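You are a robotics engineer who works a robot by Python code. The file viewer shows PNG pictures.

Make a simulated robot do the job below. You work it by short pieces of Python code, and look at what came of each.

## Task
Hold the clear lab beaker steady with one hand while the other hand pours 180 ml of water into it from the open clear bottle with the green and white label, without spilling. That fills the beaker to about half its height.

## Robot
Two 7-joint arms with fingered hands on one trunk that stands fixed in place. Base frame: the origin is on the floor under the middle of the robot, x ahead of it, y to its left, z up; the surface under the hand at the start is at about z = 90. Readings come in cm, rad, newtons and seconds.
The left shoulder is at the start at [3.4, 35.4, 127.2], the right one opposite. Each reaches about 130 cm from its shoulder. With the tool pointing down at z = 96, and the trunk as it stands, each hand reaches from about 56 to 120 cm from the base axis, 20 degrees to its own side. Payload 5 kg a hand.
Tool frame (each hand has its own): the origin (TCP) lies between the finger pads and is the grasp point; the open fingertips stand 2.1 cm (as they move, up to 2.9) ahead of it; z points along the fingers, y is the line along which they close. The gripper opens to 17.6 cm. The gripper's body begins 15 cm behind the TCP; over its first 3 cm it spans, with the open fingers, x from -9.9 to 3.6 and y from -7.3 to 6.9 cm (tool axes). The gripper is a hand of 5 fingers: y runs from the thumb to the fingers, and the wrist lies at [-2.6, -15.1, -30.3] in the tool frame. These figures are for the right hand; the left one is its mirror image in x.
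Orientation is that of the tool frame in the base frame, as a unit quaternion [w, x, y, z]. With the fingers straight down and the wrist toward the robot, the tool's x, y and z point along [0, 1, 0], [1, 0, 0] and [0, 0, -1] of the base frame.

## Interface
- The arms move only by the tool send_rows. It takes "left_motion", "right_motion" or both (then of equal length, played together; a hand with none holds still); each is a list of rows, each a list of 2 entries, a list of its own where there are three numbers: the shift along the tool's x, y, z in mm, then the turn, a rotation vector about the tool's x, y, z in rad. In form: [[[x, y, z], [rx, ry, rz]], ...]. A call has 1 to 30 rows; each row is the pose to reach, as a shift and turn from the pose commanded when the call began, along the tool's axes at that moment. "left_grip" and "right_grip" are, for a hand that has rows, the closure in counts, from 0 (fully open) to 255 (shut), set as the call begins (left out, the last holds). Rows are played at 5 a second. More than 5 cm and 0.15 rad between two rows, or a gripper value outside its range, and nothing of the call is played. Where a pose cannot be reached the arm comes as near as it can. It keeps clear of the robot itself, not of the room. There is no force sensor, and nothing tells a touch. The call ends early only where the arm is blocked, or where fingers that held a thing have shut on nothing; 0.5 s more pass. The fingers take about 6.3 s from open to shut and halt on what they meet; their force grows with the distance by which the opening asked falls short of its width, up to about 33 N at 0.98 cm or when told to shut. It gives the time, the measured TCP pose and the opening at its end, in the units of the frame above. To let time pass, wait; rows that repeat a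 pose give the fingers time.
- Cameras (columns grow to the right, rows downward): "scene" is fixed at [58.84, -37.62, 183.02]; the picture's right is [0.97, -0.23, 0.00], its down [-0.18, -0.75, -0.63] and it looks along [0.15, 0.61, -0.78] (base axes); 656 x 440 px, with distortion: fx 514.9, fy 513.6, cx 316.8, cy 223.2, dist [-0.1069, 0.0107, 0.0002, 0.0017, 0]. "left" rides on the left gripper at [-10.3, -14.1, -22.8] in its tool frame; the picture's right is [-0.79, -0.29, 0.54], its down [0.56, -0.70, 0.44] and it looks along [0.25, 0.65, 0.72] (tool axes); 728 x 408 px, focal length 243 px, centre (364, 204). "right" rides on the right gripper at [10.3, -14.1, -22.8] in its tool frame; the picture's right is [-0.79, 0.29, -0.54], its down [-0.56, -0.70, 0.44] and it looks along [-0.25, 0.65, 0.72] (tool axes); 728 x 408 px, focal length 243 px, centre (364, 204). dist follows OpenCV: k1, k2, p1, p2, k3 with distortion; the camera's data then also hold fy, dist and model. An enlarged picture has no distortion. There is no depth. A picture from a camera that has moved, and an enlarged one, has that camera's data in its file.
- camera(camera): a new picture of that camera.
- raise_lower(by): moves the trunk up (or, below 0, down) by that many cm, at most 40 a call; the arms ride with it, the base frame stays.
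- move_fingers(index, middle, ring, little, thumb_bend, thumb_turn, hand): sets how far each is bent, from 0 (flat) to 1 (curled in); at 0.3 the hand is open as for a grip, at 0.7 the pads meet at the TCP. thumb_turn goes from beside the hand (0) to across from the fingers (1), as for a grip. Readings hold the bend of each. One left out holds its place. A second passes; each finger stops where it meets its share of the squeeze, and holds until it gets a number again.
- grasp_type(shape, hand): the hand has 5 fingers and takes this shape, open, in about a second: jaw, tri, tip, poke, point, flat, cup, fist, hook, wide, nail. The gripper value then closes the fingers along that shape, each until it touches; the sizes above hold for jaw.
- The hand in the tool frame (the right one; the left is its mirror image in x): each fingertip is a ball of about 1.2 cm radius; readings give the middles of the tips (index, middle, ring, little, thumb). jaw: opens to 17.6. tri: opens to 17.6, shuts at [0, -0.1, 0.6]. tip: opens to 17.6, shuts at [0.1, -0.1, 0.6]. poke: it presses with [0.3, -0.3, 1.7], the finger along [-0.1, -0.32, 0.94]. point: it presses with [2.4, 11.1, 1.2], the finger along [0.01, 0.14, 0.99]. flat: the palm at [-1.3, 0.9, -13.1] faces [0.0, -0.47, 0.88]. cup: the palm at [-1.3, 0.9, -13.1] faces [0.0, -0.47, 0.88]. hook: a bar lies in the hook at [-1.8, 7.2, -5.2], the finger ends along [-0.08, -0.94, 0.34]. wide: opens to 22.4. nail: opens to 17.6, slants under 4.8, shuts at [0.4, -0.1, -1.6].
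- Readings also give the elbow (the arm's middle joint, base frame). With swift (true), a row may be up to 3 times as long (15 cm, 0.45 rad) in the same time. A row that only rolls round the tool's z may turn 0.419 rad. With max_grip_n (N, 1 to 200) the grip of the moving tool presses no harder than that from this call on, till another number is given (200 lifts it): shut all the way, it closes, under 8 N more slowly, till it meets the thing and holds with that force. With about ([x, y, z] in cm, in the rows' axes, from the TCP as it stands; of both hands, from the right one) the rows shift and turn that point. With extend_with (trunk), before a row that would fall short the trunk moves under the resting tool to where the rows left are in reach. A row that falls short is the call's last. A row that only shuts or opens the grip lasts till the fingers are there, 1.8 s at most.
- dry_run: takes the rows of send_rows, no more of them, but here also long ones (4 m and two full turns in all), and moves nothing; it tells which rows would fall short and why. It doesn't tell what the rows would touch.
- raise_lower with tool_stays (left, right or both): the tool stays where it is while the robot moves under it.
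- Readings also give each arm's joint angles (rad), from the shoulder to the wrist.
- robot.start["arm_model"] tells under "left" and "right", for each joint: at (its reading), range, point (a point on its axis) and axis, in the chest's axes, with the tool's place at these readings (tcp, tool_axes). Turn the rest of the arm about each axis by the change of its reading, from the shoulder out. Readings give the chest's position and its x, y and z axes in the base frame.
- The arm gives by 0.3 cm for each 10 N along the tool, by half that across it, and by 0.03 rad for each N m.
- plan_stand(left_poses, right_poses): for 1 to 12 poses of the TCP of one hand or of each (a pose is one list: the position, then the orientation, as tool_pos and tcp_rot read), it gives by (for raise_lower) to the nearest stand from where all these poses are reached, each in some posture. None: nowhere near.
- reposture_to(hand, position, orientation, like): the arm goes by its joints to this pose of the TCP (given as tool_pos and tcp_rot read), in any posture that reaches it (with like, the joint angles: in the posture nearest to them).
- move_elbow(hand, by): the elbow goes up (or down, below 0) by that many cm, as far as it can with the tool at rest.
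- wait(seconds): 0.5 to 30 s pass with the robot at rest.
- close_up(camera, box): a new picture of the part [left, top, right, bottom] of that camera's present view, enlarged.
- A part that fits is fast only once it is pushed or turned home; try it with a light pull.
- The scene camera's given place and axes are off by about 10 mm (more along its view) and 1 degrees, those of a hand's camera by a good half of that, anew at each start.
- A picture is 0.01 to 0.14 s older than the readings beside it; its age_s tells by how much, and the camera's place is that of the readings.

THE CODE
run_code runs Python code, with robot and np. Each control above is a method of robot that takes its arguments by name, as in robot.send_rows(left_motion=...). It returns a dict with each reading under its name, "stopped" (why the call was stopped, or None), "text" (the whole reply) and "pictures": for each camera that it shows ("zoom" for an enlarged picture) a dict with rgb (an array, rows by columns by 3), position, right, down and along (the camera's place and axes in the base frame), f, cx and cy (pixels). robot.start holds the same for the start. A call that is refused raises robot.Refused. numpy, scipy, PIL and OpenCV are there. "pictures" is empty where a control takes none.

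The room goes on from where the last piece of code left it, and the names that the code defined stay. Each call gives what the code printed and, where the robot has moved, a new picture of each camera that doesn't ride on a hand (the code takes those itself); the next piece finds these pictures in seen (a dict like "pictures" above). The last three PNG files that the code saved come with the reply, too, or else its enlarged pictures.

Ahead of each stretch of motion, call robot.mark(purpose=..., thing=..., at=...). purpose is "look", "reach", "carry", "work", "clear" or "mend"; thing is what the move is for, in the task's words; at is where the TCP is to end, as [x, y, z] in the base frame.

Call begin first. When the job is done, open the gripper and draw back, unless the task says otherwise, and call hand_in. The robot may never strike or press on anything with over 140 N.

Request:
begin()

```text
The code runs in /workdir/runs/start0.
time: 0.0
left_tool_pos: [79.11, 42.71, 122.39]
left_tcp_rot: [-0.001, 0.707, 0.707, 0.0]
left_gripper_width: 17.52
left_shape: jaw
left_bend: [0.3, 0.3, 0.3, 0.3, 0.3, 0.97]
left_fingertips: [[-1.12, 9.98, 0.54], [1.89, 10.02, 0.7], [4.77, 10.19, -0.07], [7.56, 9.78, -3.25], [0.0, -10.15, 0.4]]
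left_joint angles: [1.269, 0.651, -0.414, 1.817, 0.859, -2.019, 0.531]
left_elbow: [42.43, 64.46, 116.16]
right_tool_pos: [64.46, -15.72, 122.69]
right_tcp_rot: [0.001, 0.707, 0.707, 0.0]
right_gripper_width: 17.57
right_shape: jaw
right_bend: [0.3, 0.3, 0.3, 0.3, 0.3, 0.97]
right_fingertips: [[1.05, 9.95, 0.61], [-1.88, 9.99, 0.65], [-4.81, 10.08, -0.02], [-7.48, 9.73, -3.25], [-0.07, -10.18, 0.33]]
right_joint angles: [1.641, 0.531, -0.96, 2.11, 1.182, -2.033, 1.314]
right_elbow: [48.13, -58.13, 130.09]
trunk travel left (down, up): [-43.1, 37.0]
chest position: [3.29, 0.1, 127.29]
chest axes: [[0.9976, -0.0001, -0.0697], [0.0001, 1.0, -0.0001], [0.0697, 0.0001, 0.9976]]
at 0 s; pictures: scene
```

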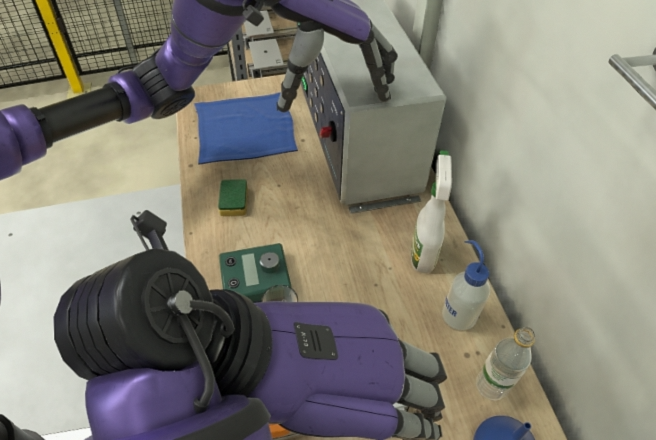

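```python
from PIL import Image
import json
print(robot.start.keys())
print(robot.start['arm_model'])
def save(p,n,s=1):
    im=Image.fromarray(p['rgb']); 
    if s!=1: im=im.resize((im.width*s,im.height*s),Image.LANCZOS)
    im.save(n)
P0={}
for c in ['scene','left','right']:
    r=robot.camera(camera=c); p=r['pictures'][c]; P0[c]=p
    print(c,{k:v for k,v in p.items() if k!='rgb'})
    save(p,c+'.png',2)
```

```text
dict_keys(['stopped', 'text', 'time', 'left_tool_pos', 'left_tcp_rot', 'left_gripper_width', 'left_shape', 'left_bend', 'left_fingertips', 'left_joint angles', 'left_elbow', 'right_tool_pos', 'right_tcp_rot', 'right_gripper_width', 'right_shape', 'right_bend', 'right_fingertips', 'right_joint angles', 'right_elbow', 'trunk travel left (down, up)', 'chest position', 'chest axes', 'pictures', 'arm_model'])
{'left': {'at': [1.26938, 0.65101, -0.41294, 1.81706, 0.85818, -2.019, 0.53058], 'range': [[-1.15192, 2.96706], [-0.40143, 2.56563], [-2.56563, 2.56563], [0.03491, 2.51327], [-2.86234, 2.86234], [-2.00713, 2.00713], [-3.00197, 3.00197]], 'point': [[0.15, 26.83, -0.04], [0.15, 35.4, -0.04], [11.58, 44.48, -3.41], [40.05, 64.48, -8.3], [47.51, 59.61, 4.01], [56.65, 45.28, 30.33], [60.31, 45.29, 26.23]], 'axis': [[0.0, -1.0, -0.0001], [0.283, -0.0001, 0.9591], [-0.763, -0.606, 0.2251], [0.4187, -0.7286, -0.5421], [-0.2917, 0.4574, -0.8401], [-0.3769, -0.8622, -0.3385], [-0.6659, -0.0018, 0.746]], 'slides': [False, False, False, False, False, False, False], 'tcp': [74.18, 42.72, 1.41], 'tool_axes': [[-0.0007, 1.0, 0.0018], [0.9966, 0.0005, 0.0829], [0.0829, 0.0018, -0.9966]]}, 'right': {'at': [1.64113, 0.53058, -0.96063, 2.1094, 1.18211, -2.03348, 1.31388], 'range': [[-1.15192, 2.96706], [-0.40143, 2.56563], [-2.56563, 2.56563], [0.03491, 2.51327], [-2.86234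, 2.86234], [-2.00713, 2.00713], [-3.00197, 3.00197]], 'point': [[0.15, -26.85, -0.04], [0.15, -35.42, -0.05], [13.03, -43.0, 1.05], [44.4, -58.08, 5.83], [45.91, -45.57, 14.32], [41.9, -18.42, 29.45], [45.58, -18.43, 25.36]], 'axis': [[0.0, -1.0, -0.0001], [0.0848, 0.0001, -0.9964], [0.8594, -0.506, 0.0731], [-0.3584, -0.4943, 0.792], [-0.1278, 0.8663, 0.4828], [0.72, -0.2537, 0.6459], [0.6674, -0.0017, -0.7447]], 'slides': [False, False, False, False, False, False, False], 'tcp': [59.49, -15.86, 0.57], 'tool_axes': [[0.0009, 1.0, -0.0015], [0.9964, -0.0008, 0.0849], [0.0849, -0.0016, -0.9964]]}}
scene {'position': array([ 58.84, -37.62, 183.02]), 'right': array([ 0.9722, -0.2341,  0.    ]), 'down': array([-0.1817, -0.7544, -0.6307]), 'along': array([ 0.1477,  0.6132, -0.776 ]), 'f': 514.9, 'cx': 316.8, 'cy': 223.2, 'fy': 513.6, 'dist': array([-0.1069,  0.0107,  0.0002,  0.0017,  0.    ]), 'model': 'radial', 'age_s': 0.125}
left {'position': array([ 65.16,  32.41, 145.25]), 'right': array([-0.2867, -0.7904, -0.5414]), 'down': array([-0.7032,  0.5574, -0.4414]), 'along': array([ 0.6507,  0.2542, -0.7155]), 'f': 242.6, 'cx': 364.0, 'cy': 204.0, 'age_s': 0.138}
right {'position': array([ 50.38,  -5.48, 145.57]), 'right': array([ 0.2868, -0.7897,  0.5424]), 'down': array([-0.7016, -0.5586, -0.4425]), 'along': array([ 0.6523, -0.2536, -0.7142]), 'f': 242.6, 'cx': 364.0, 'cy': 204.0, 'age_s': 0.11}
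at 0 s; pictures: scene.png, left.png, right.png
```

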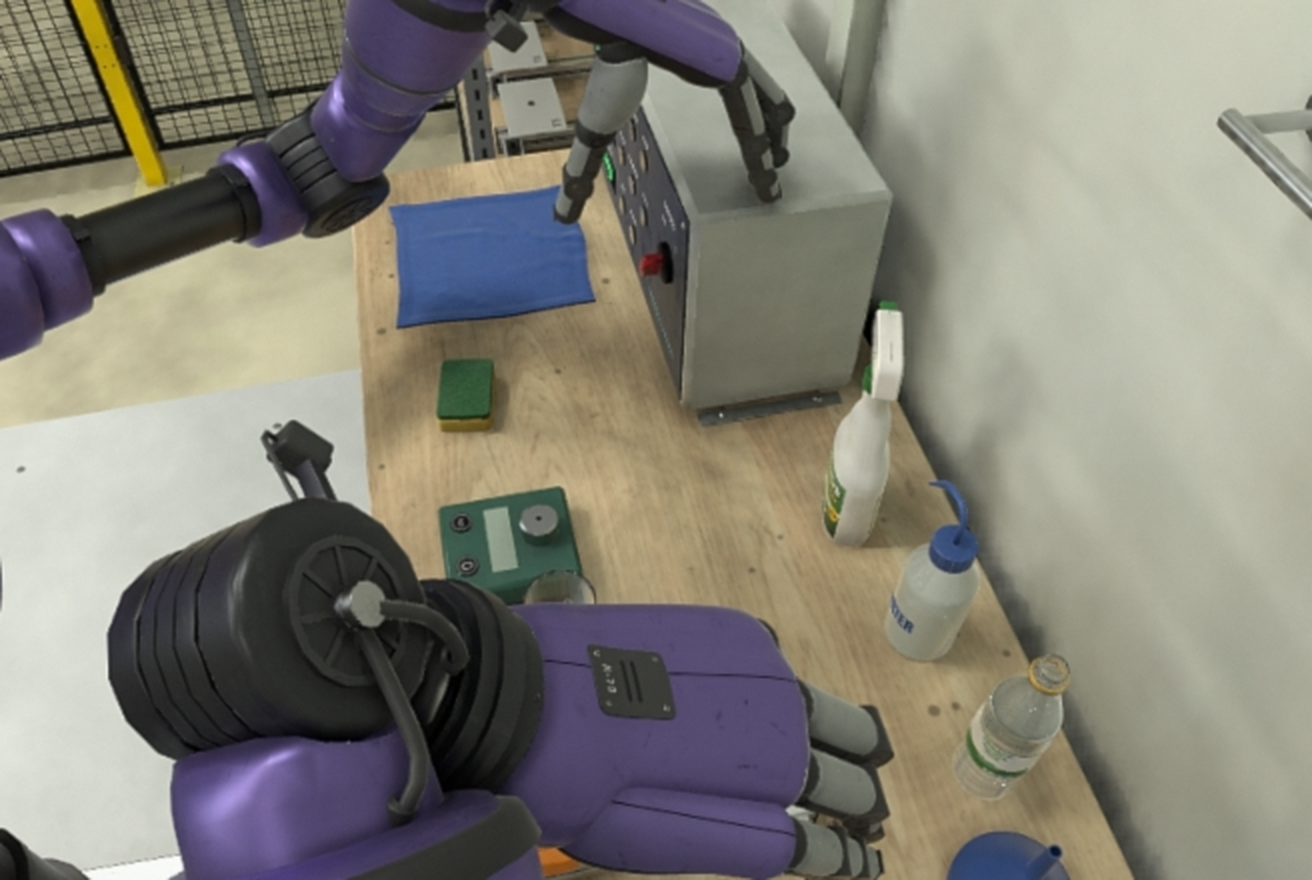

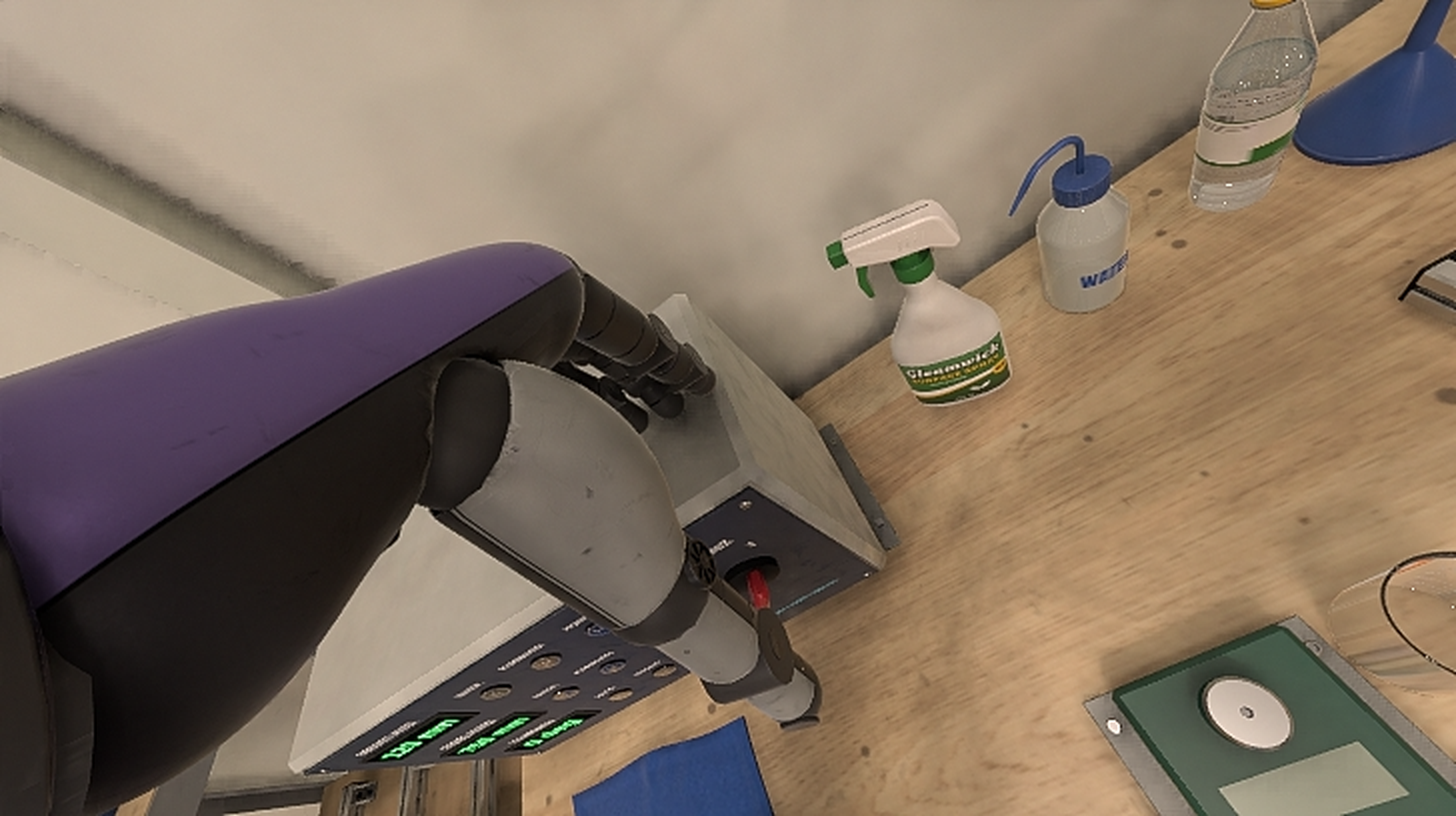

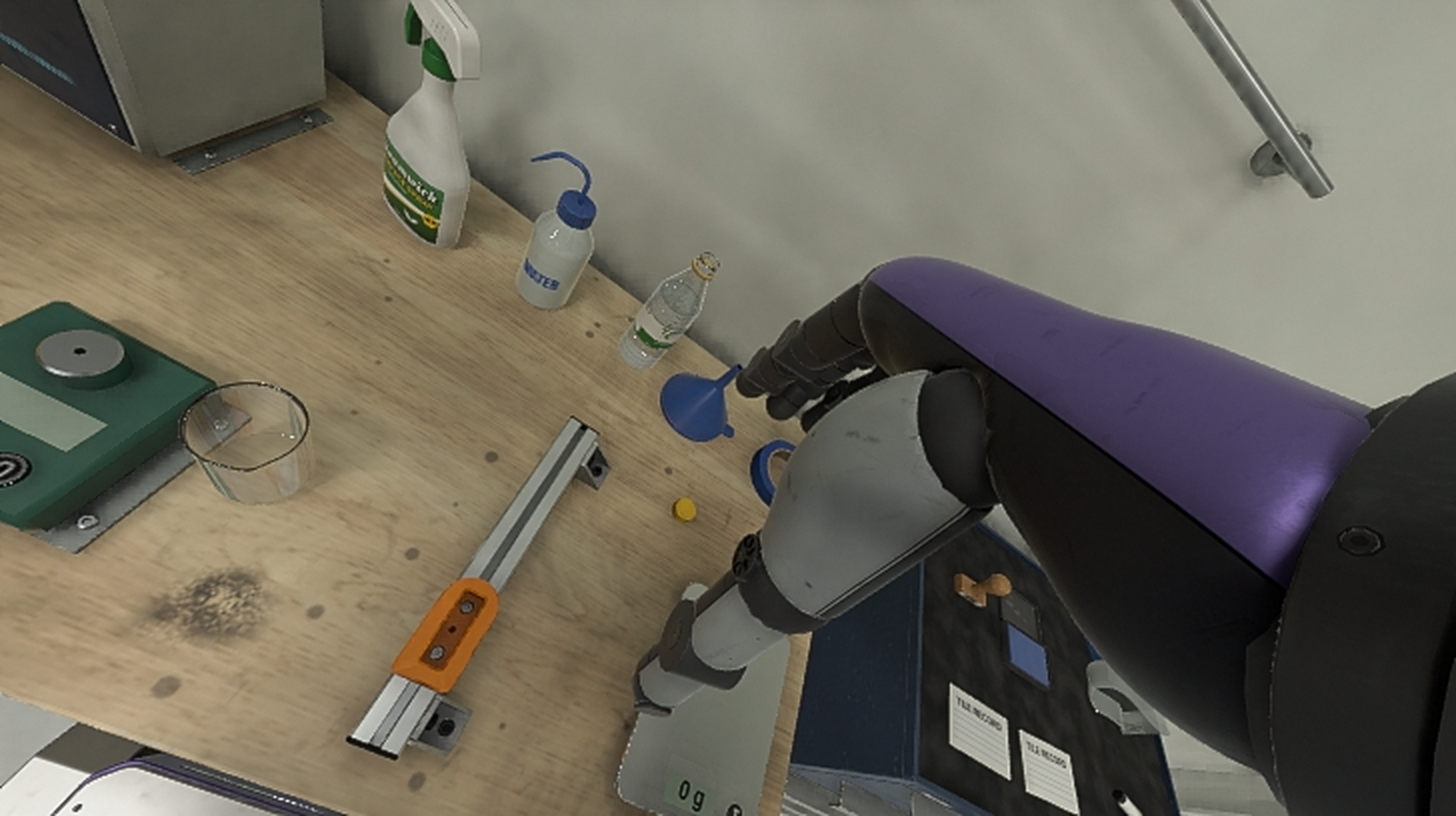

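```python
Z={}
def zoom(c,box,n):
    r=robot.close_up(camera=c,box=box); p=r['pictures']['zoom']; Z[n]=p
    print(n,p['rgb'].shape,{k:v for k,v in p.items() if k!='rgb'})
    save(p,n+'.png'); return p
zoom('right',[70,170,180,270],'rb')
zoom('right',[280,110,390,200],'rbo')
zoom('scene',[450,310,560,410],'sbo')
```

```text
rb (408, 728, 3) {'position': array([ 50.38,  -5.48, 145.57]), 'right': array([ 0.2868, -0.7897,  0.5424]), 'down': array([-0.7016, -0.5586, -0.4425]), 'along': array([ 0.6523, -0.2536, -0.7142]), 'f': 989.7, 'cx': 1339.1, 'cy': 138.7, 'age_s': 0.11}
rbo (408, 728, 3) {'position': array([ 50.38,  -5.48, 145.57]), 'right': array([ 0.2868, -0.7897,  0.5424]), 'down': array([-0.7016, -0.5586, -0.4425]), 'along': array([ 0.6523, -0.2536, -0.7142]), 'f': 1099.6, 'cx': 495.5, 'cy': 426.1, 'age_s': 0.11}
sbo (444, 656, 3) {'position': array([ 58.84, -37.62, 183.02]), 'right': array([ 0.9722, -0.2341,  0.    ]), 'down': array([-0.1817, -0.7544, -0.6307]), 'along': array([ 0.1477,  0.6132, -0.776 ]), 'f': 2141.1, 'cx': -476.2, 'cy': -365.4, 'age_s': 0.125}
at 0 s; pictures: rb.png, rbo.png, sbo.png
```

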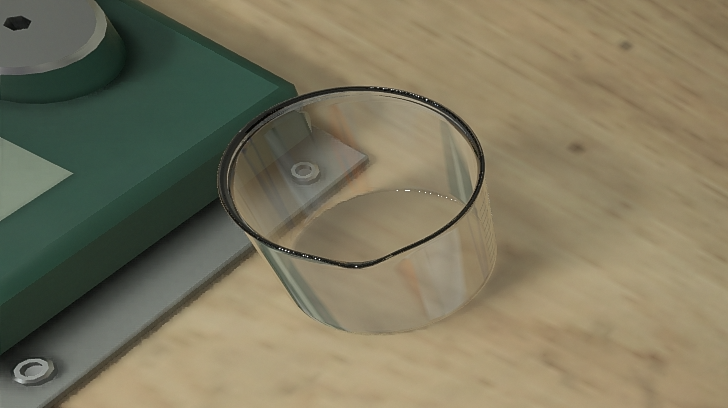

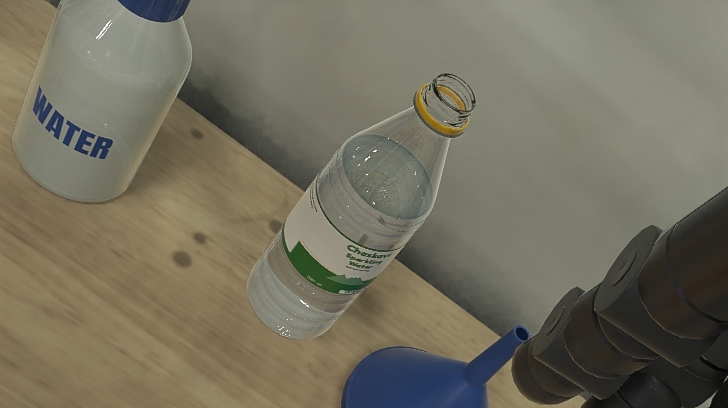

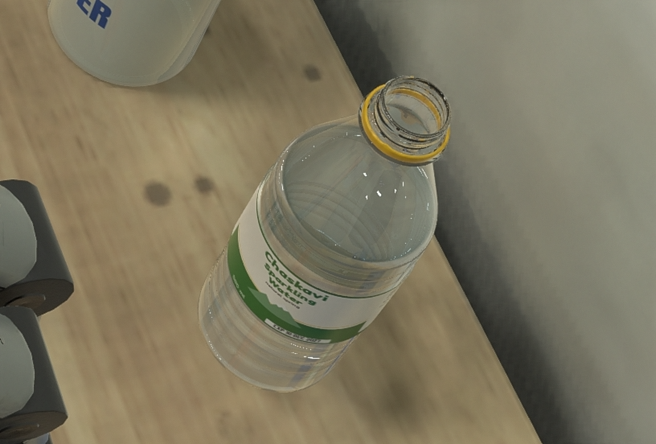

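```python
zoom('left',[570,0,690,120],'lbo')
zoom('left',[628,260,728,360],'lb')
zoom('scene',[230,250,330,330],'sb')
```

```text
lbo (408, 728, 3) {'position': array([ 65.16,  32.41, 145.25]), 'right': array([-0.2867, -0.7904, -0.5414]), 'down': array([-0.7032,  0.5574, -0.4414]), 'along': array([ 0.6507,  0.2542, -0.7155]), 'f': 824.7, 'cx': -509.6, 'cy': 693.6, 'age_s': 0.138}
lb (408, 728, 3) {'position': array([ 65.16,  32.41, 145.25]), 'right': array([-0.2867, -0.7904, -0.5414]), 'down': array([-0.7032,  0.5574, -0.4414]), 'along': array([ 0.6507,  0.2542, -0.7155]), 'f': 989.7, 'cx': -757.1, 'cy': -228.5, 'age_s': 0.138}
sb (444, 656, 3) {'position': array([ 58.84, -37.62, 183.02]), 'right': array([ 0.9722, -0.2341,  0.    ]), 'down': array([-0.1817, -0.7544, -0.6307]), 'along': array([ 0.1477,  0.6132, -0.776 ]), 'f': 2816.9, 'cx': 531.4, 'cy': -147.1, 'age_s': 0.125}
at 0 s; pictures: lbo.png, lb.png, sb.png
```

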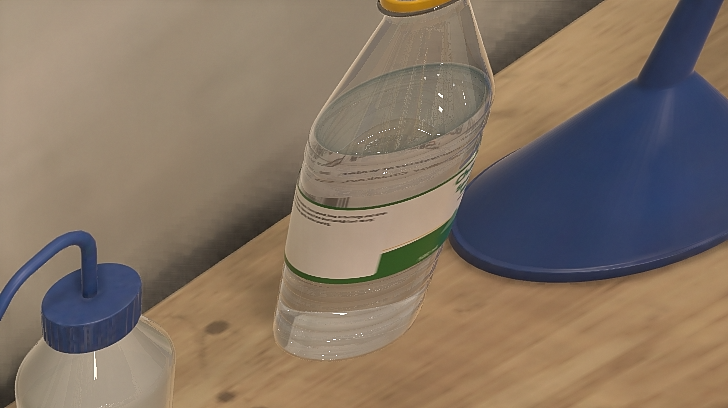

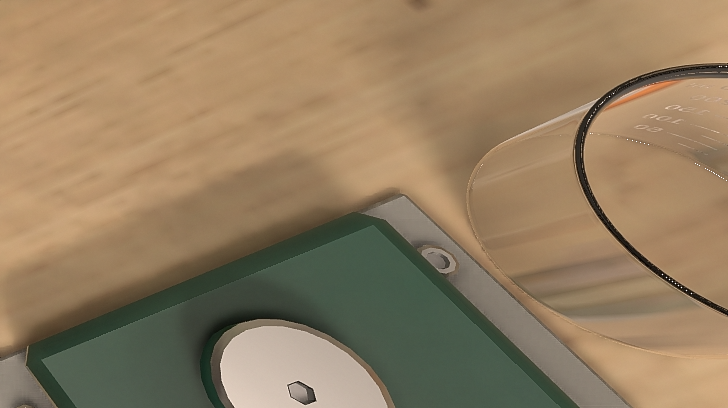

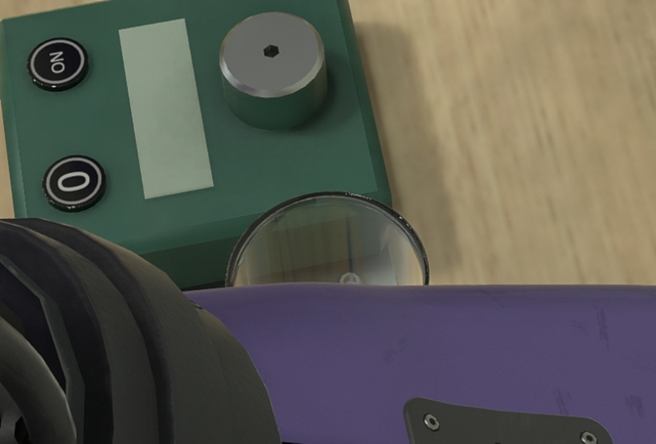

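```python
import cv2
from scipy.spatial.transform import Rotation as Rot
from scipy.optimize import least_squares
np.set_printoptions(precision=3,suppress=True,linewidth=160)
def ray(p,uv):
    u,v=uv
    if 'dist' in p:
        K=np.array([[p['f'],0,p['cx']],[0,p.get('fy',p['f']),p['cy']],[0,0,1]])
        x,y=cv2.undistortPoints(np.array([[[u,v]]],float),K,np.array(p['dist']))[0,0]
    else: x=(u-p['cx'])/p['f']; y=(v-p['cy'])/p['f']
    d=x*p['right']+y*p['down']+p['along']; return np.array(p['position']),d/np.linalg.norm(d)
def proj(p,X):
    X=np.atleast_2d(X)-p['position']; z=X@p['along']; x=X@p['right']/z; y=X@p['down']/z
    if 'dist' in p:
        k1,k2,p1,p2,k3=p['dist']; r2=x*x+y*y; s=1+k1*r2+k2*r2*r2+k3*r2**3
        x,y=x*s+2*p1*x*y+p2*(r2+2*x*x),y*s+p1*(r2+2*y*y)+2*p2*x*y
    return np.stack([x*p['f']+p['cx'],y*p.get('fy',p['f'])+p['cy']],-1)
def onz(p,uv,z):
    o,d=ray(p,uv); return o+d*(z-o[2])/d[2]
def tri(obs):
    A=np.zeros((3,3));b=np.zeros(3);R=[]
    for p,uv in obs:
        o,d=ray(p,uv);M=np.eye(3)-np.outer(d,d);A+=M;b+=M@o;R.append((o,M))
    X=np.linalg.solve(A,b); return X,np.array([np.linalg.norm(M@(X-o)) for o,M in R])
S,L,Rr=P0['scene'],P0['left'],P0['right']
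h=lambda u,v:((u+.5)/2-.5,(v+.5)/2-.5)
pts={
'hex':[(Z['sb'],(271,51)),(Z['lb'],(301,391)),(Z['rb'],(16,23))],
'k1':[(Z['sbo'],(157,193)),(L,h(1179,243)),(Z['rbo'],(181,259))],
'k2':[(Z['sbo'],(204,184)),(Z['lbo'],(227,397)),(Z['rbo'],(199,238))],
'k3':[(Z['sbo'],(311,72)),(Z['lbo'],(216,327)),(Z['rbo'],(196,133))],
'screw':[(Z['lb'],(437,258)),(Z['rb'],(305,170))],
'platecorner':[(Z['lb'],(403,194)),(Z['rb'],(367,156))],
'mouth':[(Z['sbo'],(415,105)),(Z['rbo'],(454,92))],
'nozzle':[(S,h(931,484)),(L,h(1011,215)),(Rr,h(532,160))],
'k4':[(S,h(780,537)),(L,h(1088,438)),(Rr,h(388,298))],
'funneltip':[(S,h(1055,851)),(Z['rbo'],(521,333))],
'bscrew1':[(S,h(720,414)),(L,h(880,527)),(Rr,h(209,155))],
}
for k,o in pts.items(): print(k,*tri(o))
```

```text
hex [62.872 24.802 96.066] [0.98  0.717 0.566]
k1 [97.681 -2.322 89.364] [0.686 0.287 0.847]
k2 [99.976 -2.395 89.294] [0.68  0.242 0.861]
k3 [101.665  -0.597  96.188] [2.374 1.723 2.543]
screw [63.999 17.829 91.272] [0.25 0.25]
platecorner [65.848 16.955 90.774] [0.191 0.191]
mouth [100.131  -9.119 110.119] [0.633 0.633]
nozzle [ 99.766  13.093 106.305] [0.84  0.211 0.89 ]
k4 [85.801 18.476 90.483] [2.946 1.664 1.341]
funneltip [ 97.647 -20.774 101.293] [0.592 0.592]
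bscrew1 [87.926 40.607 88.638] [0.908 0.512 0.942]
at 0 s; pictures: none, as the robot has not moved
```

```python
import time
def mosaic(c,s=3):
    base=robot.camera(camera=c)['pictures'][c]
    H,W=base['rgb'].shape[:2]
    m=40 if c=='scene' else 0
    out=dict(base); out.pop('dist',None); out.pop('fy',None)
    out['f']=base['f']*s; out['cx']=(base['cx']+m)*s; out['cy']=(base['cy']+m)*s
    img=np.zeros(((H+2*m)*s,(W+2*m)*s,3),np.uint8)
    n=s+1 if c=='scene' else s
    for i in range(n):
        for j in range(n):
            l=i*(W-W/s)/(n-1); t=j*(H-H/s)/(n-1)
            z=robot.close_up(camera=c,box=[int(l),int(t),int(min(W,np.ceil(l+W/s))),int(min(H,np.ceil(t+H/s)))])['pictures']['zoom']
            k=out['f']/z['f']
            A=np.array([[k,0,out['cx']-k*z['cx']],[0,k,out['cy']-k*z['cy']]])
            w=cv2.warpAffine(z['rgb'],A,(img.shape[1],img.shape[0]),flags=cv2.INTER_LINEAR,borderMode=cv2.BORDER_REPLICATE)
            mk=cv2.warpAffine(np.ones(z['rgb'].shape[:2],np.uint8),A,(img.shape[1],img.shape[0]),flags=cv2.INTER_NEAREST)
            img[mk>0]=w[mk>0]
    out['rgb']=img; return out
t=time.time()
M0={c:mosaic(c) for c in ['scene','left','right']}
print(time.time()-t)
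def topview(p,z=90,x0=40,x1=115,y0=-50,y1=60,k=10):
    ys=y1-np.arange(int((y1-y0)*k))/k; xs=x1-np.arange(int((x1-x0)*k))/k
    Y,X=np.meshgrid(ys,xs); Pw=np.stack([X,Y,np.full_like(X,z)],-1)
    uv=proj(p,Pw.reshape(-1,3)).reshape(X.shape+(2,)).astype(np.float32)
    return cv2.remap(p['rgb'],uv[...,0],uv[...,1],cv2.INTER_LINEAR),Pw
TV={}
for c in M0:
    im,Pw=topview(M0[c]); TV[c]=im; im=im.copy()
    for x in range(40,116,10): cv2.line(im,(0,(115-x)*10),(15,(115-x)*10),(255,0,0));cv2.putText(im,str(x),(16,(115-x)*10),0,.4,(255,255,0))
    for y in range(-50,61,10): cv2.line(im,((60-y)*10,0),((60-y)*10,15),(255,0,0));cv2.putText(im,str(y),((60-y)*10,26),0,.4,(255,255,0))
    Image.fromarray(im).save('top_'+c+'.png')
```

```text
15.144335746765137
at 0 s; pictures: top_scene.png, top_left.png, top_right.png
```

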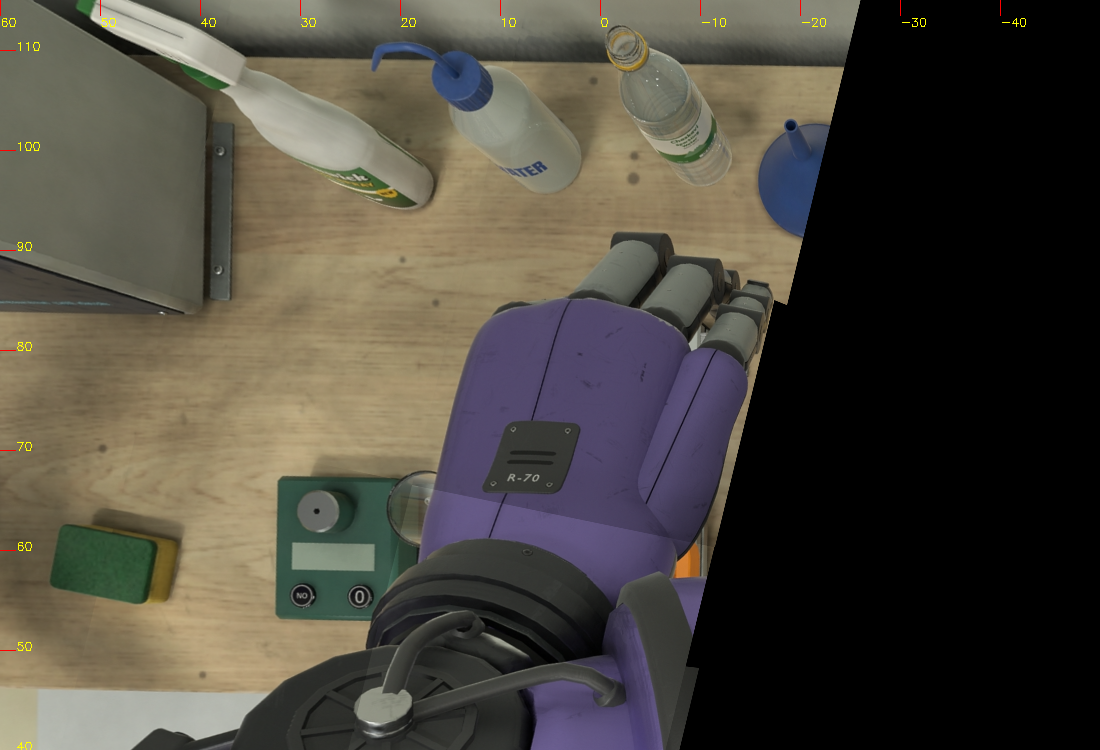

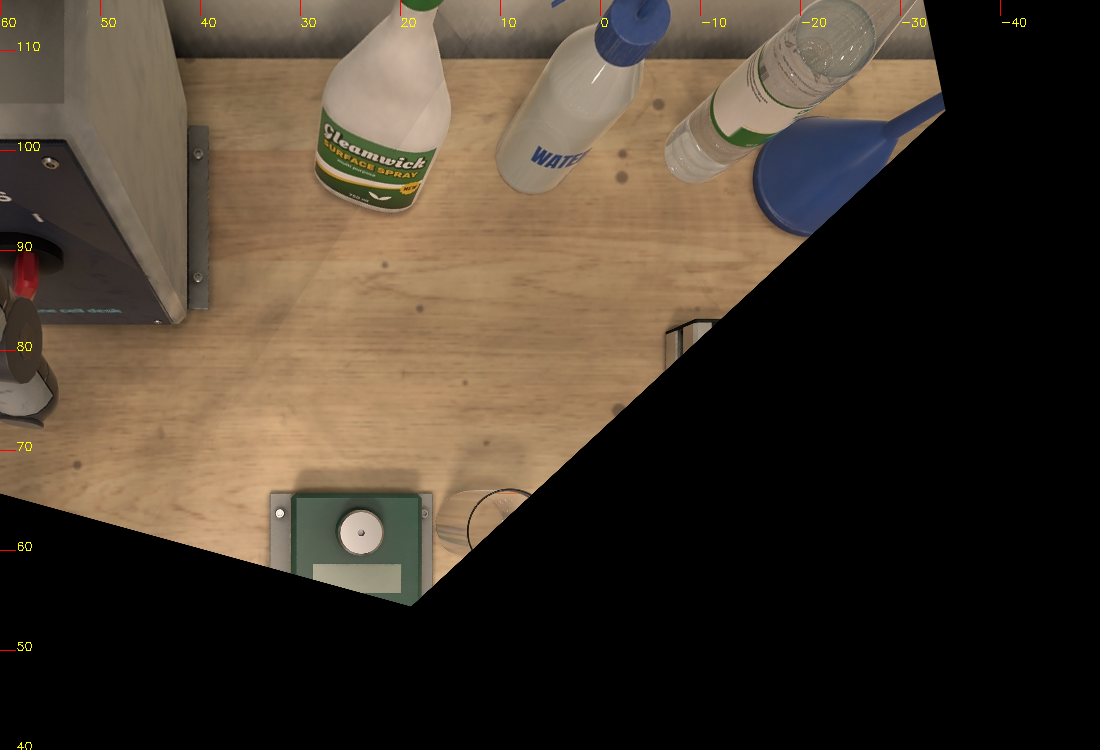

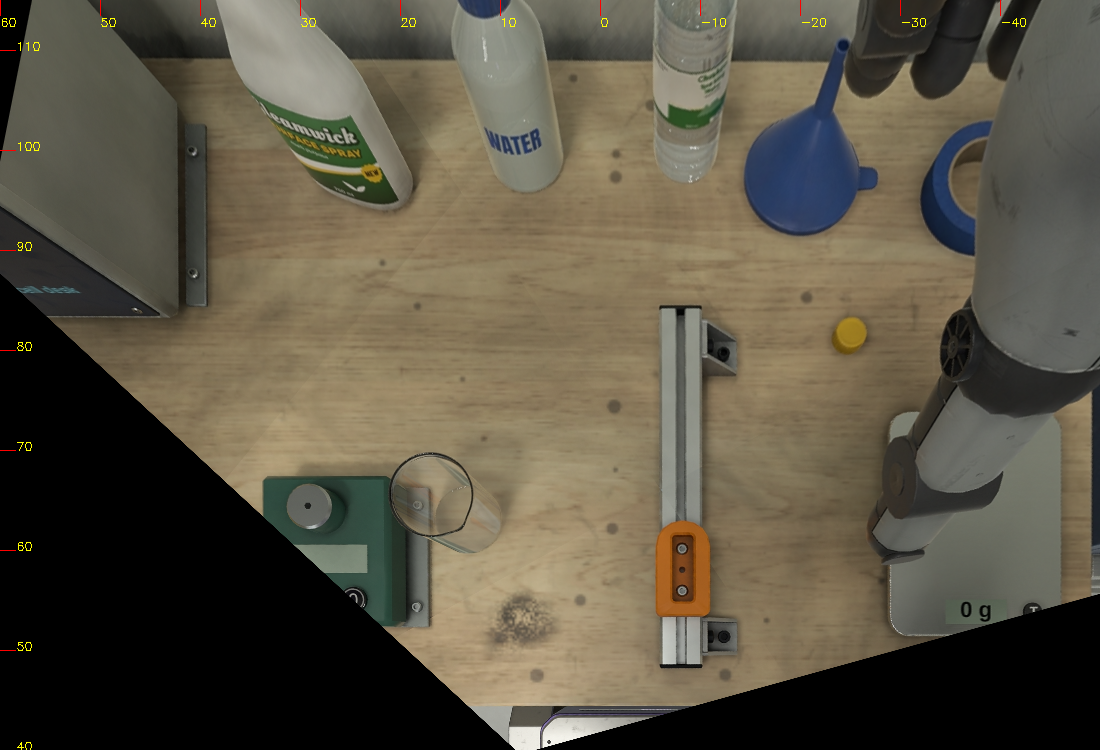

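```python
OBS=[] # (name, cam, nominal pic, normalized xy)
def addobs(name,cam,p,uv,sig=0.001):
    o,d=ray(p,uv); Rm=np.stack([p['right'],p['down'],p['along']],1)
    OBS.append((name,cam,o.copy(),Rm,Rm.T@d,sig))
def addtop(name,cam,px,MM=M0):
    X=np.array([115-px[1]/10,60-px[0]/10,90]); addobs(name,cam,MM[cam],proj(MM[cam],X)[0])
T={'k1':[(633,178),(622,177),(615.5,177)],'k2':[(634,156),(622,154),(616,154)],'k3':[None,(658,104),(650,105)],
'kA':[(402,259),(385,265),(382,262)],'kB':[(436,302),(419.5,308),(417,306)],'kC':[None,(465,382.5),(462,379)],'kD':[None,(486,443),(484,438.5)],
'kE':[(102,448),(77,465),None],'kF':[(591,83),None,(573,78)],'s1':[(220,151),(198,153),(192,151)],'s2':[(219,270),(198,277),(193,273)],
'ftip':[(791,125),None,(843,45)]}
for n,v in T.items():
    for c,px in zip(['scene','left','right'],v):
        if px: addtop(n,c,px)
for c,z,uv in [('scene','sb',(271,51)),('left','lb',(301,391)),('right','rb',(16,23))]: addobs('hex',c,Z[z],uv)
addobs('pc','left',Z['lb'],(403,194));addobs('pc','right',Z['rb'],(367,156))
addobs('mouth','scene',Z['sbo'],(415,105));addobs('mouth','right',Z['rbo'],(454,92))
for c,p,uv in [('scene',S,h(931,484)),('left',L,h(1011,215)),('right',Rr,h(532,160))]: addobs('nozzle',c,p,uv,0.003)
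CAM=['scene','left','right']; CORR={c:np.zeros(6) for c in CAM}; PT={}
def BA():
    global ZT
    names=sorted(set(o[0] for o in OBS)); x0=[np.zeros(18),[90]]
    for n in names:
        A=np.eye(3)*1e-6;b=np.zeros(3)
        for o in OBS:
            if o[0]==n: d=o[3]@o[4];M=np.eye(3)-np.outer(d,d);A+=M;b+=M@o[2]
        x0.append(np.linalg.solve(A,b))
    x0=np.concatenate(x0)
    def res(x):
        r=[];X={n:x[19+3*i:22+3*i] for i,n in enumerate(names)}
        for n,c,o,Rm,d,s in OBS:
            k=x[6*CAM.index(c):][:6]; v=(Rm@Rot.from_rotvec(k[3:]).as_matrix()).T@(X[n]-o-Rm@k[:3]); r.append((v/np.linalg.norm(v)-d)/s)
        for i,c in enumerate(CAM):
            f=1 if c=='scene' else .55
            r.append(x[6*i:6*i+6]/(f*np.array([.6,.6,1.0,.011,.011,.011])))
        r.append([(x[18]-90)/.4]); r.append([(X[n][2]-x[18])/.02 for n in names if n[0]=='k'])
        return np.concatenate(r)
    s=least_squares(res,x0,loss='soft_l1',f_scale=2); x=s.x; r=res(x)
    C=np.linalg.inv(s.jac.T@s.jac)
    for i,c in enumerate(CAM): CORR[c]=x[6*i:6*i+6]; print(c,CORR[c])
    ZT=x[18]; print('table',ZT,np.sqrt(C[18,18]))
    for i,n in enumerate(names):
        PT[n]=x[19+3*i:22+3*i]; print(n,PT[n],np.sqrt(np.diag(C))[19+3*i:22+3*i],[round(float(np.linalg.norm(r[3*j:3*j+3])),1) for j,o in enumerate(OBS) if o[0]==n])
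def cor(p,c):
    q=dict(p);Rm=np.stack([p['right'],p['down'],p['along']],1);k=CORR[c];R2=Rm@Rot.from_rotvec(k[3:]).as_matrix()
    q['position']=p['position']+Rm@k[:3];q['right'],q['down'],q['along']=R2.T; return q
BA()
```

```text
scene [-0.186 -0.285 -1.116  0.01  -0.012 -0.014]
left [ 0.184 -0.075  0.682 -0.005  0.002  0.002]
right [-0.094 -0.026 -0.333 -0.004  0.001 -0.   ]
table 90.04970965159703 0.3639054431835444
ftip [ 96.959 -20.208 102.247] [0.497 0.396 0.371] [0.5, 0.3]
hex [62.436 25.098 96.857] [0.356 0.308 0.346] [0.3, 0.1, 0.1]
k1 [96.994 -1.598 90.049] [0.477 0.355 0.364] [0.5, 0.3, 0.6]
k2 [99.268 -1.632 90.048] [0.491 0.36  0.364] [0.4, 0.3, 0.3]
k3 [104.145  -5.077  90.051] [0.527 0.382 0.365] [0.6, 0.4]
kA [88.405 21.744 90.052] [0.433 0.336 0.364] [0.6, 0.8, 0.8]
kB [84.114 18.302 90.048] [0.413 0.324 0.364] [0.5, 0.3, 0.5]
kC [76.778 13.814 90.05 ] [0.387 0.311 0.364] [0.1, 0.1]
kD [70.819 11.68  90.047] [0.373 0.305 0.364] [0.6, 0.6]
kE [68.637 52.164 90.05 ] [0.406 0.448 0.365] [0.6, 0.3]
kF [106.729   2.708  90.052] [0.547 0.373 0.364] [1.4, 1.2]
mouth [ 99.241  -8.583 111.107] [0.488 0.343 0.325] [0.2, 0.2]
nozzle [ 98.902  13.706 107.053] [0.487 0.34  0.38 ] [0.1, 0.0, 0.1]
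pc [65.849 17.143 90.358] [0.371 0.306 0.384] [0.1, 0.1]
s1 [98.902 40.071 90.809] [0.514 0.408 0.433] [0.2, 0.3, 0.3]
s2 [86.922 40.083 90.709] [0.445 0.39  0.421] [0.7, 0.1, 0.3]
at 0 s; pictures: none, as the robot has not moved
```

```python
rim={'rb':('right',[(221,180),(245,128),(300,98),(370,89),(430,102),(470,133),(482,170),(467,209),(430,236),(300,254),(250,232)]),
'lb':('left',[(578,160),(598,105),(650,77),(720,67),(600,215),(650,265),(720,308)]),
'sb':('scene',[(229,280),(250,229),(290,201),(335,194),(385,208),(420,246),(427,280)])}
def f(x):
    r=[]
    for z,(c,uvs) in rim.items():
        p=cor(Z[z],c)
        for uv in uvs: r.append(np.linalg.norm(onz(p,uv,x[2])[:2]-x[:2])-x[3])
    return r
s=least_squares(f,[63,13,99,3.5]);print(s.x,np.array(s.fun)); BK=s.x
p=cor(Z['rb'],'right')
for uv in [(300,307),(340,330),(400,333),(460,310),(494,265)]: print(np.linalg.norm(onz(p,uv,90.2)[:2]-BK[:2]))
print('spout',onz(p,(357,266),BK[2]))
def sideview(p,c,z0,z1,w=6,k=30):
    c=np.array([c[0],c[1],0]);d=c-p['position'];d[2]=0;d/=np.linalg.norm(d);e=np.array([d[1],-d[0],0])
    a=np.arange(-w*k,w*k)/k;zs=z1-np.arange(int((z1-z0)*k))/k;A,Zz=np.meshgrid(a,zs)
    Pw=c+A[...,None]*e+Zz[...,None]*np.array([0,0,1.])
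    uv=proj(p,Pw.reshape(-1,3)).reshape(A.shape+(2,)).astype(np.float32)
    im=cv2.remap(p['rgb'],uv[...,0],uv[...,1],cv2.INTER_CUBIC)
    for z in range(int(z0),int(z1)+1): y=int((z1-z)*k);cv2.line(im,(0,y),(8,y),(255,0,0));cv2.putText(im,str(z),(9,y+4),0,.35,(255,255,0))
    for x in range(-w,w+1): cv2.line(im,((x+w)*k,0),((x+w)*k,12 if x else 30),(255,0,0))
    return im
zoom('right',[290,120,380,188],'rbo2');zoom('left',[570,0,690,68],'lbo2');zoom('left',[560,42,680,110],'lbo3')
BO=PT['mouth']
Image.fromarray(np.hstack([sideview(cor(Z[z],c),BO,84,115) for z,c in [('rbo2','right'),('lbo','left'),('sbo','scene')]])).save('side.png')
```

```text
[62.705 13.293 99.363  3.45 ] [-0.047  0.007 -0.011 -0.018  0.003  0.003  0.034  0.073 -0.014 -0.018 -0.036  0.024  0.007 -0.03  -0.023  0.029  0.001 -0.012 -0.007  0.035  0.059  0.014
 -0.015 -0.036 -0.022]
3.3118167111849024
3.3932793121411575
3.4503109253982416
3.4724444015390996
3.432139304921266
spout [59.886 10.801 99.363]
rbo2 (408, 728, 3) {'position': array([ 50.38,  -5.48, 145.57]), 'right': array([ 0.287, -0.79 ,  0.542]), 'down': array([-0.702, -0.559, -0.443]), 'along': array([ 0.652, -0.254, -0.714]), 'f': 1455.4, 'cx': 538.0, 'cy': 504.0, 'age_s': 0.11}
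lbo2 (408, 728, 3) {'position': array([ 65.16,  32.41, 145.25]), 'right': array([-0.287, -0.79 , -0.541]), 'down': array([-0.703,  0.557, -0.441]), 'along': array([ 0.651,  0.254, -0.716]), 'f': 1455.4, 'cx': -1232.0, 'cy': 1224.0, 'age_s': 0.138}
lbo3 (408, 728, 3) {'position': array([ 65.16,  32.41, 145.25]), 'right': array([-0.287, -0.79 , -0.541]), 'down': array([-0.703,  0.557, -0.441]), 'along': array([ 0.651,  0.254, -0.716]), 'f': 1455.4, 'cx': -1172.0, 'cy': 972.0, 'age_s': 0.138}
at 0 s; pictures: lbo2.png, lbo3.png, side.png
```

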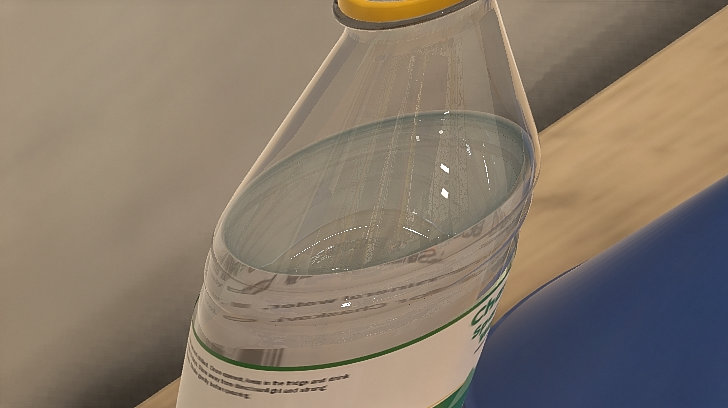

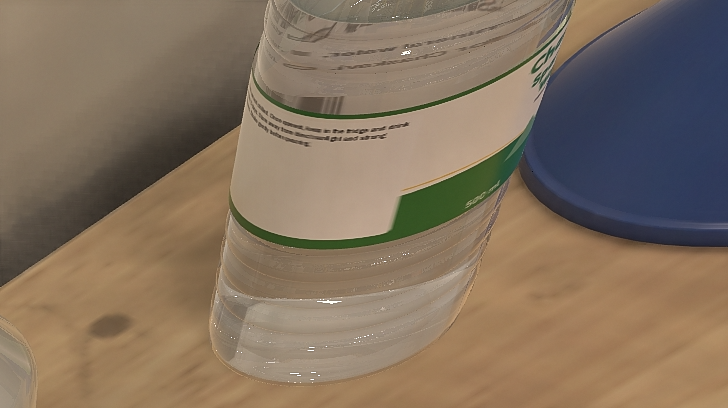

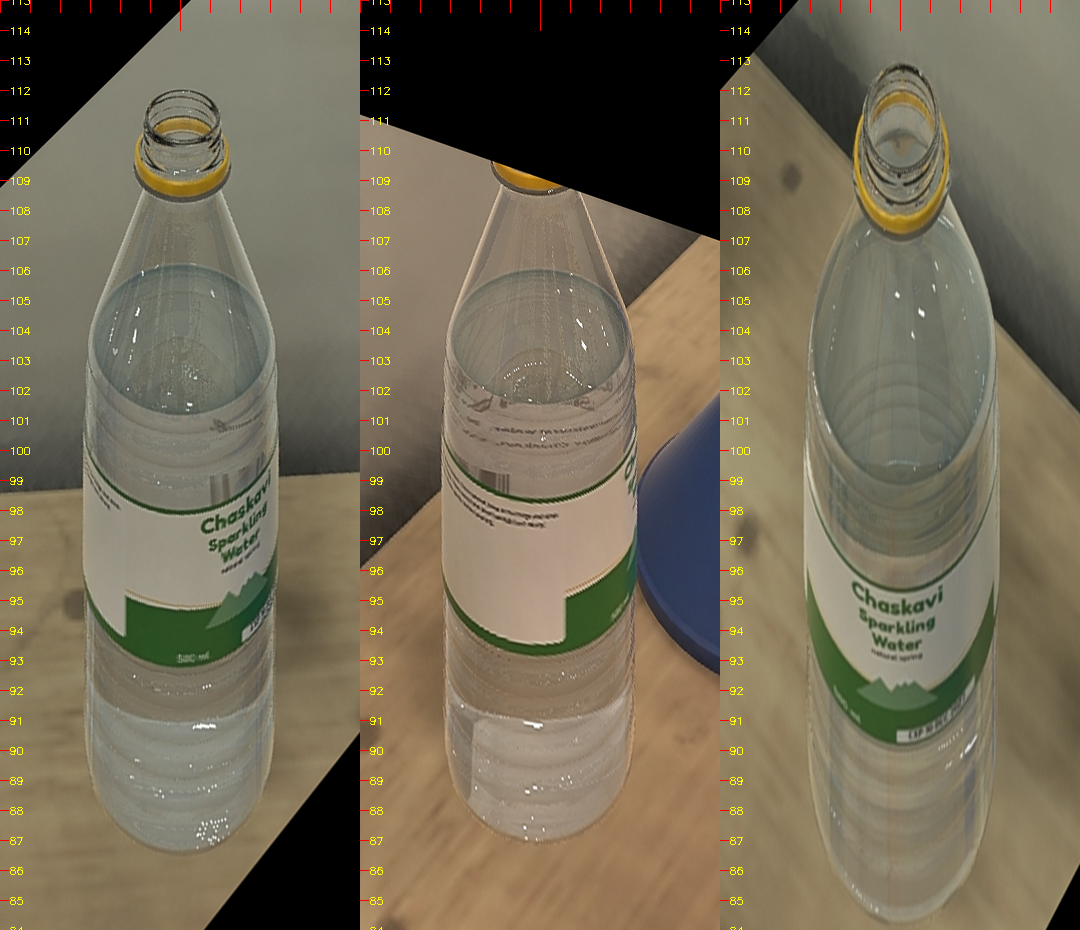

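```python
def pose(r,hand):
    q=r[hand+'_tcp_rot']; return np.array(r[hand+'_tool_pos'],float),Rot.from_quat([q[1],q[2],q[3],q[0]]).as_matrix()
zoom('scene',[240,0,420,122],'lh')
def planeview(p,o,e1,e2,a0,a1,b0,b1,k=20,step=5):
    a=a0+np.arange(int((a1-a0)*k))/k;b=b0+np.arange(int((b1-b0)*k))/k;A,B=np.meshgrid(a,b)
    Pw=o+A[...,None]*e1+B[...,None]*e2
    uv=proj(p,Pw.reshape(-1,3)).reshape(A.shape+(2,)).astype(np.float32)
    im=cv2.remap(p['rgb'],uv[...,0],uv[...,1],cv2.INTER_CUBIC)
    for i in range(int(np.ceil(a0/step))*step,int(a1)+1,step):
        for j in range(int(np.ceil(b0/step))*step,int(b1)+1,step):
            c=(int((i-a0)*k),int((j-b0)*k));cv2.circle(im,c,2,(255,0,0),-1);cv2.putText(im,f'{i},{j}',(c[0]+3,c[1]-3),0,.3,(255,255,0))
    return im
pl,Rl=pose(robot.start,'left');pr,Rr0=pose(robot.start,'right')
Image.fromarray(planeview(cor(M0['scene'],'scene'),pl-1.0*Rl[:,0],Rl[:,1],Rl[:,2],-35,16,-25,6)).save('hand.png')
save(M0['scene'],'ms.png')
```

```text
lh (444, 656, 3) {'position': array([ 58.84, -37.62, 183.02]), 'right': array([ 0.972, -0.234,  0.   ]), 'down': array([-0.182, -0.754, -0.631]), 'along': array([ 0.148,  0.613, -0.776]), 'f': 1791.3, 'cx': 281.5, 'cy': 798.0, 'age_s': 0.125}
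at 0 s; pictures: lh.png, hand.png
```

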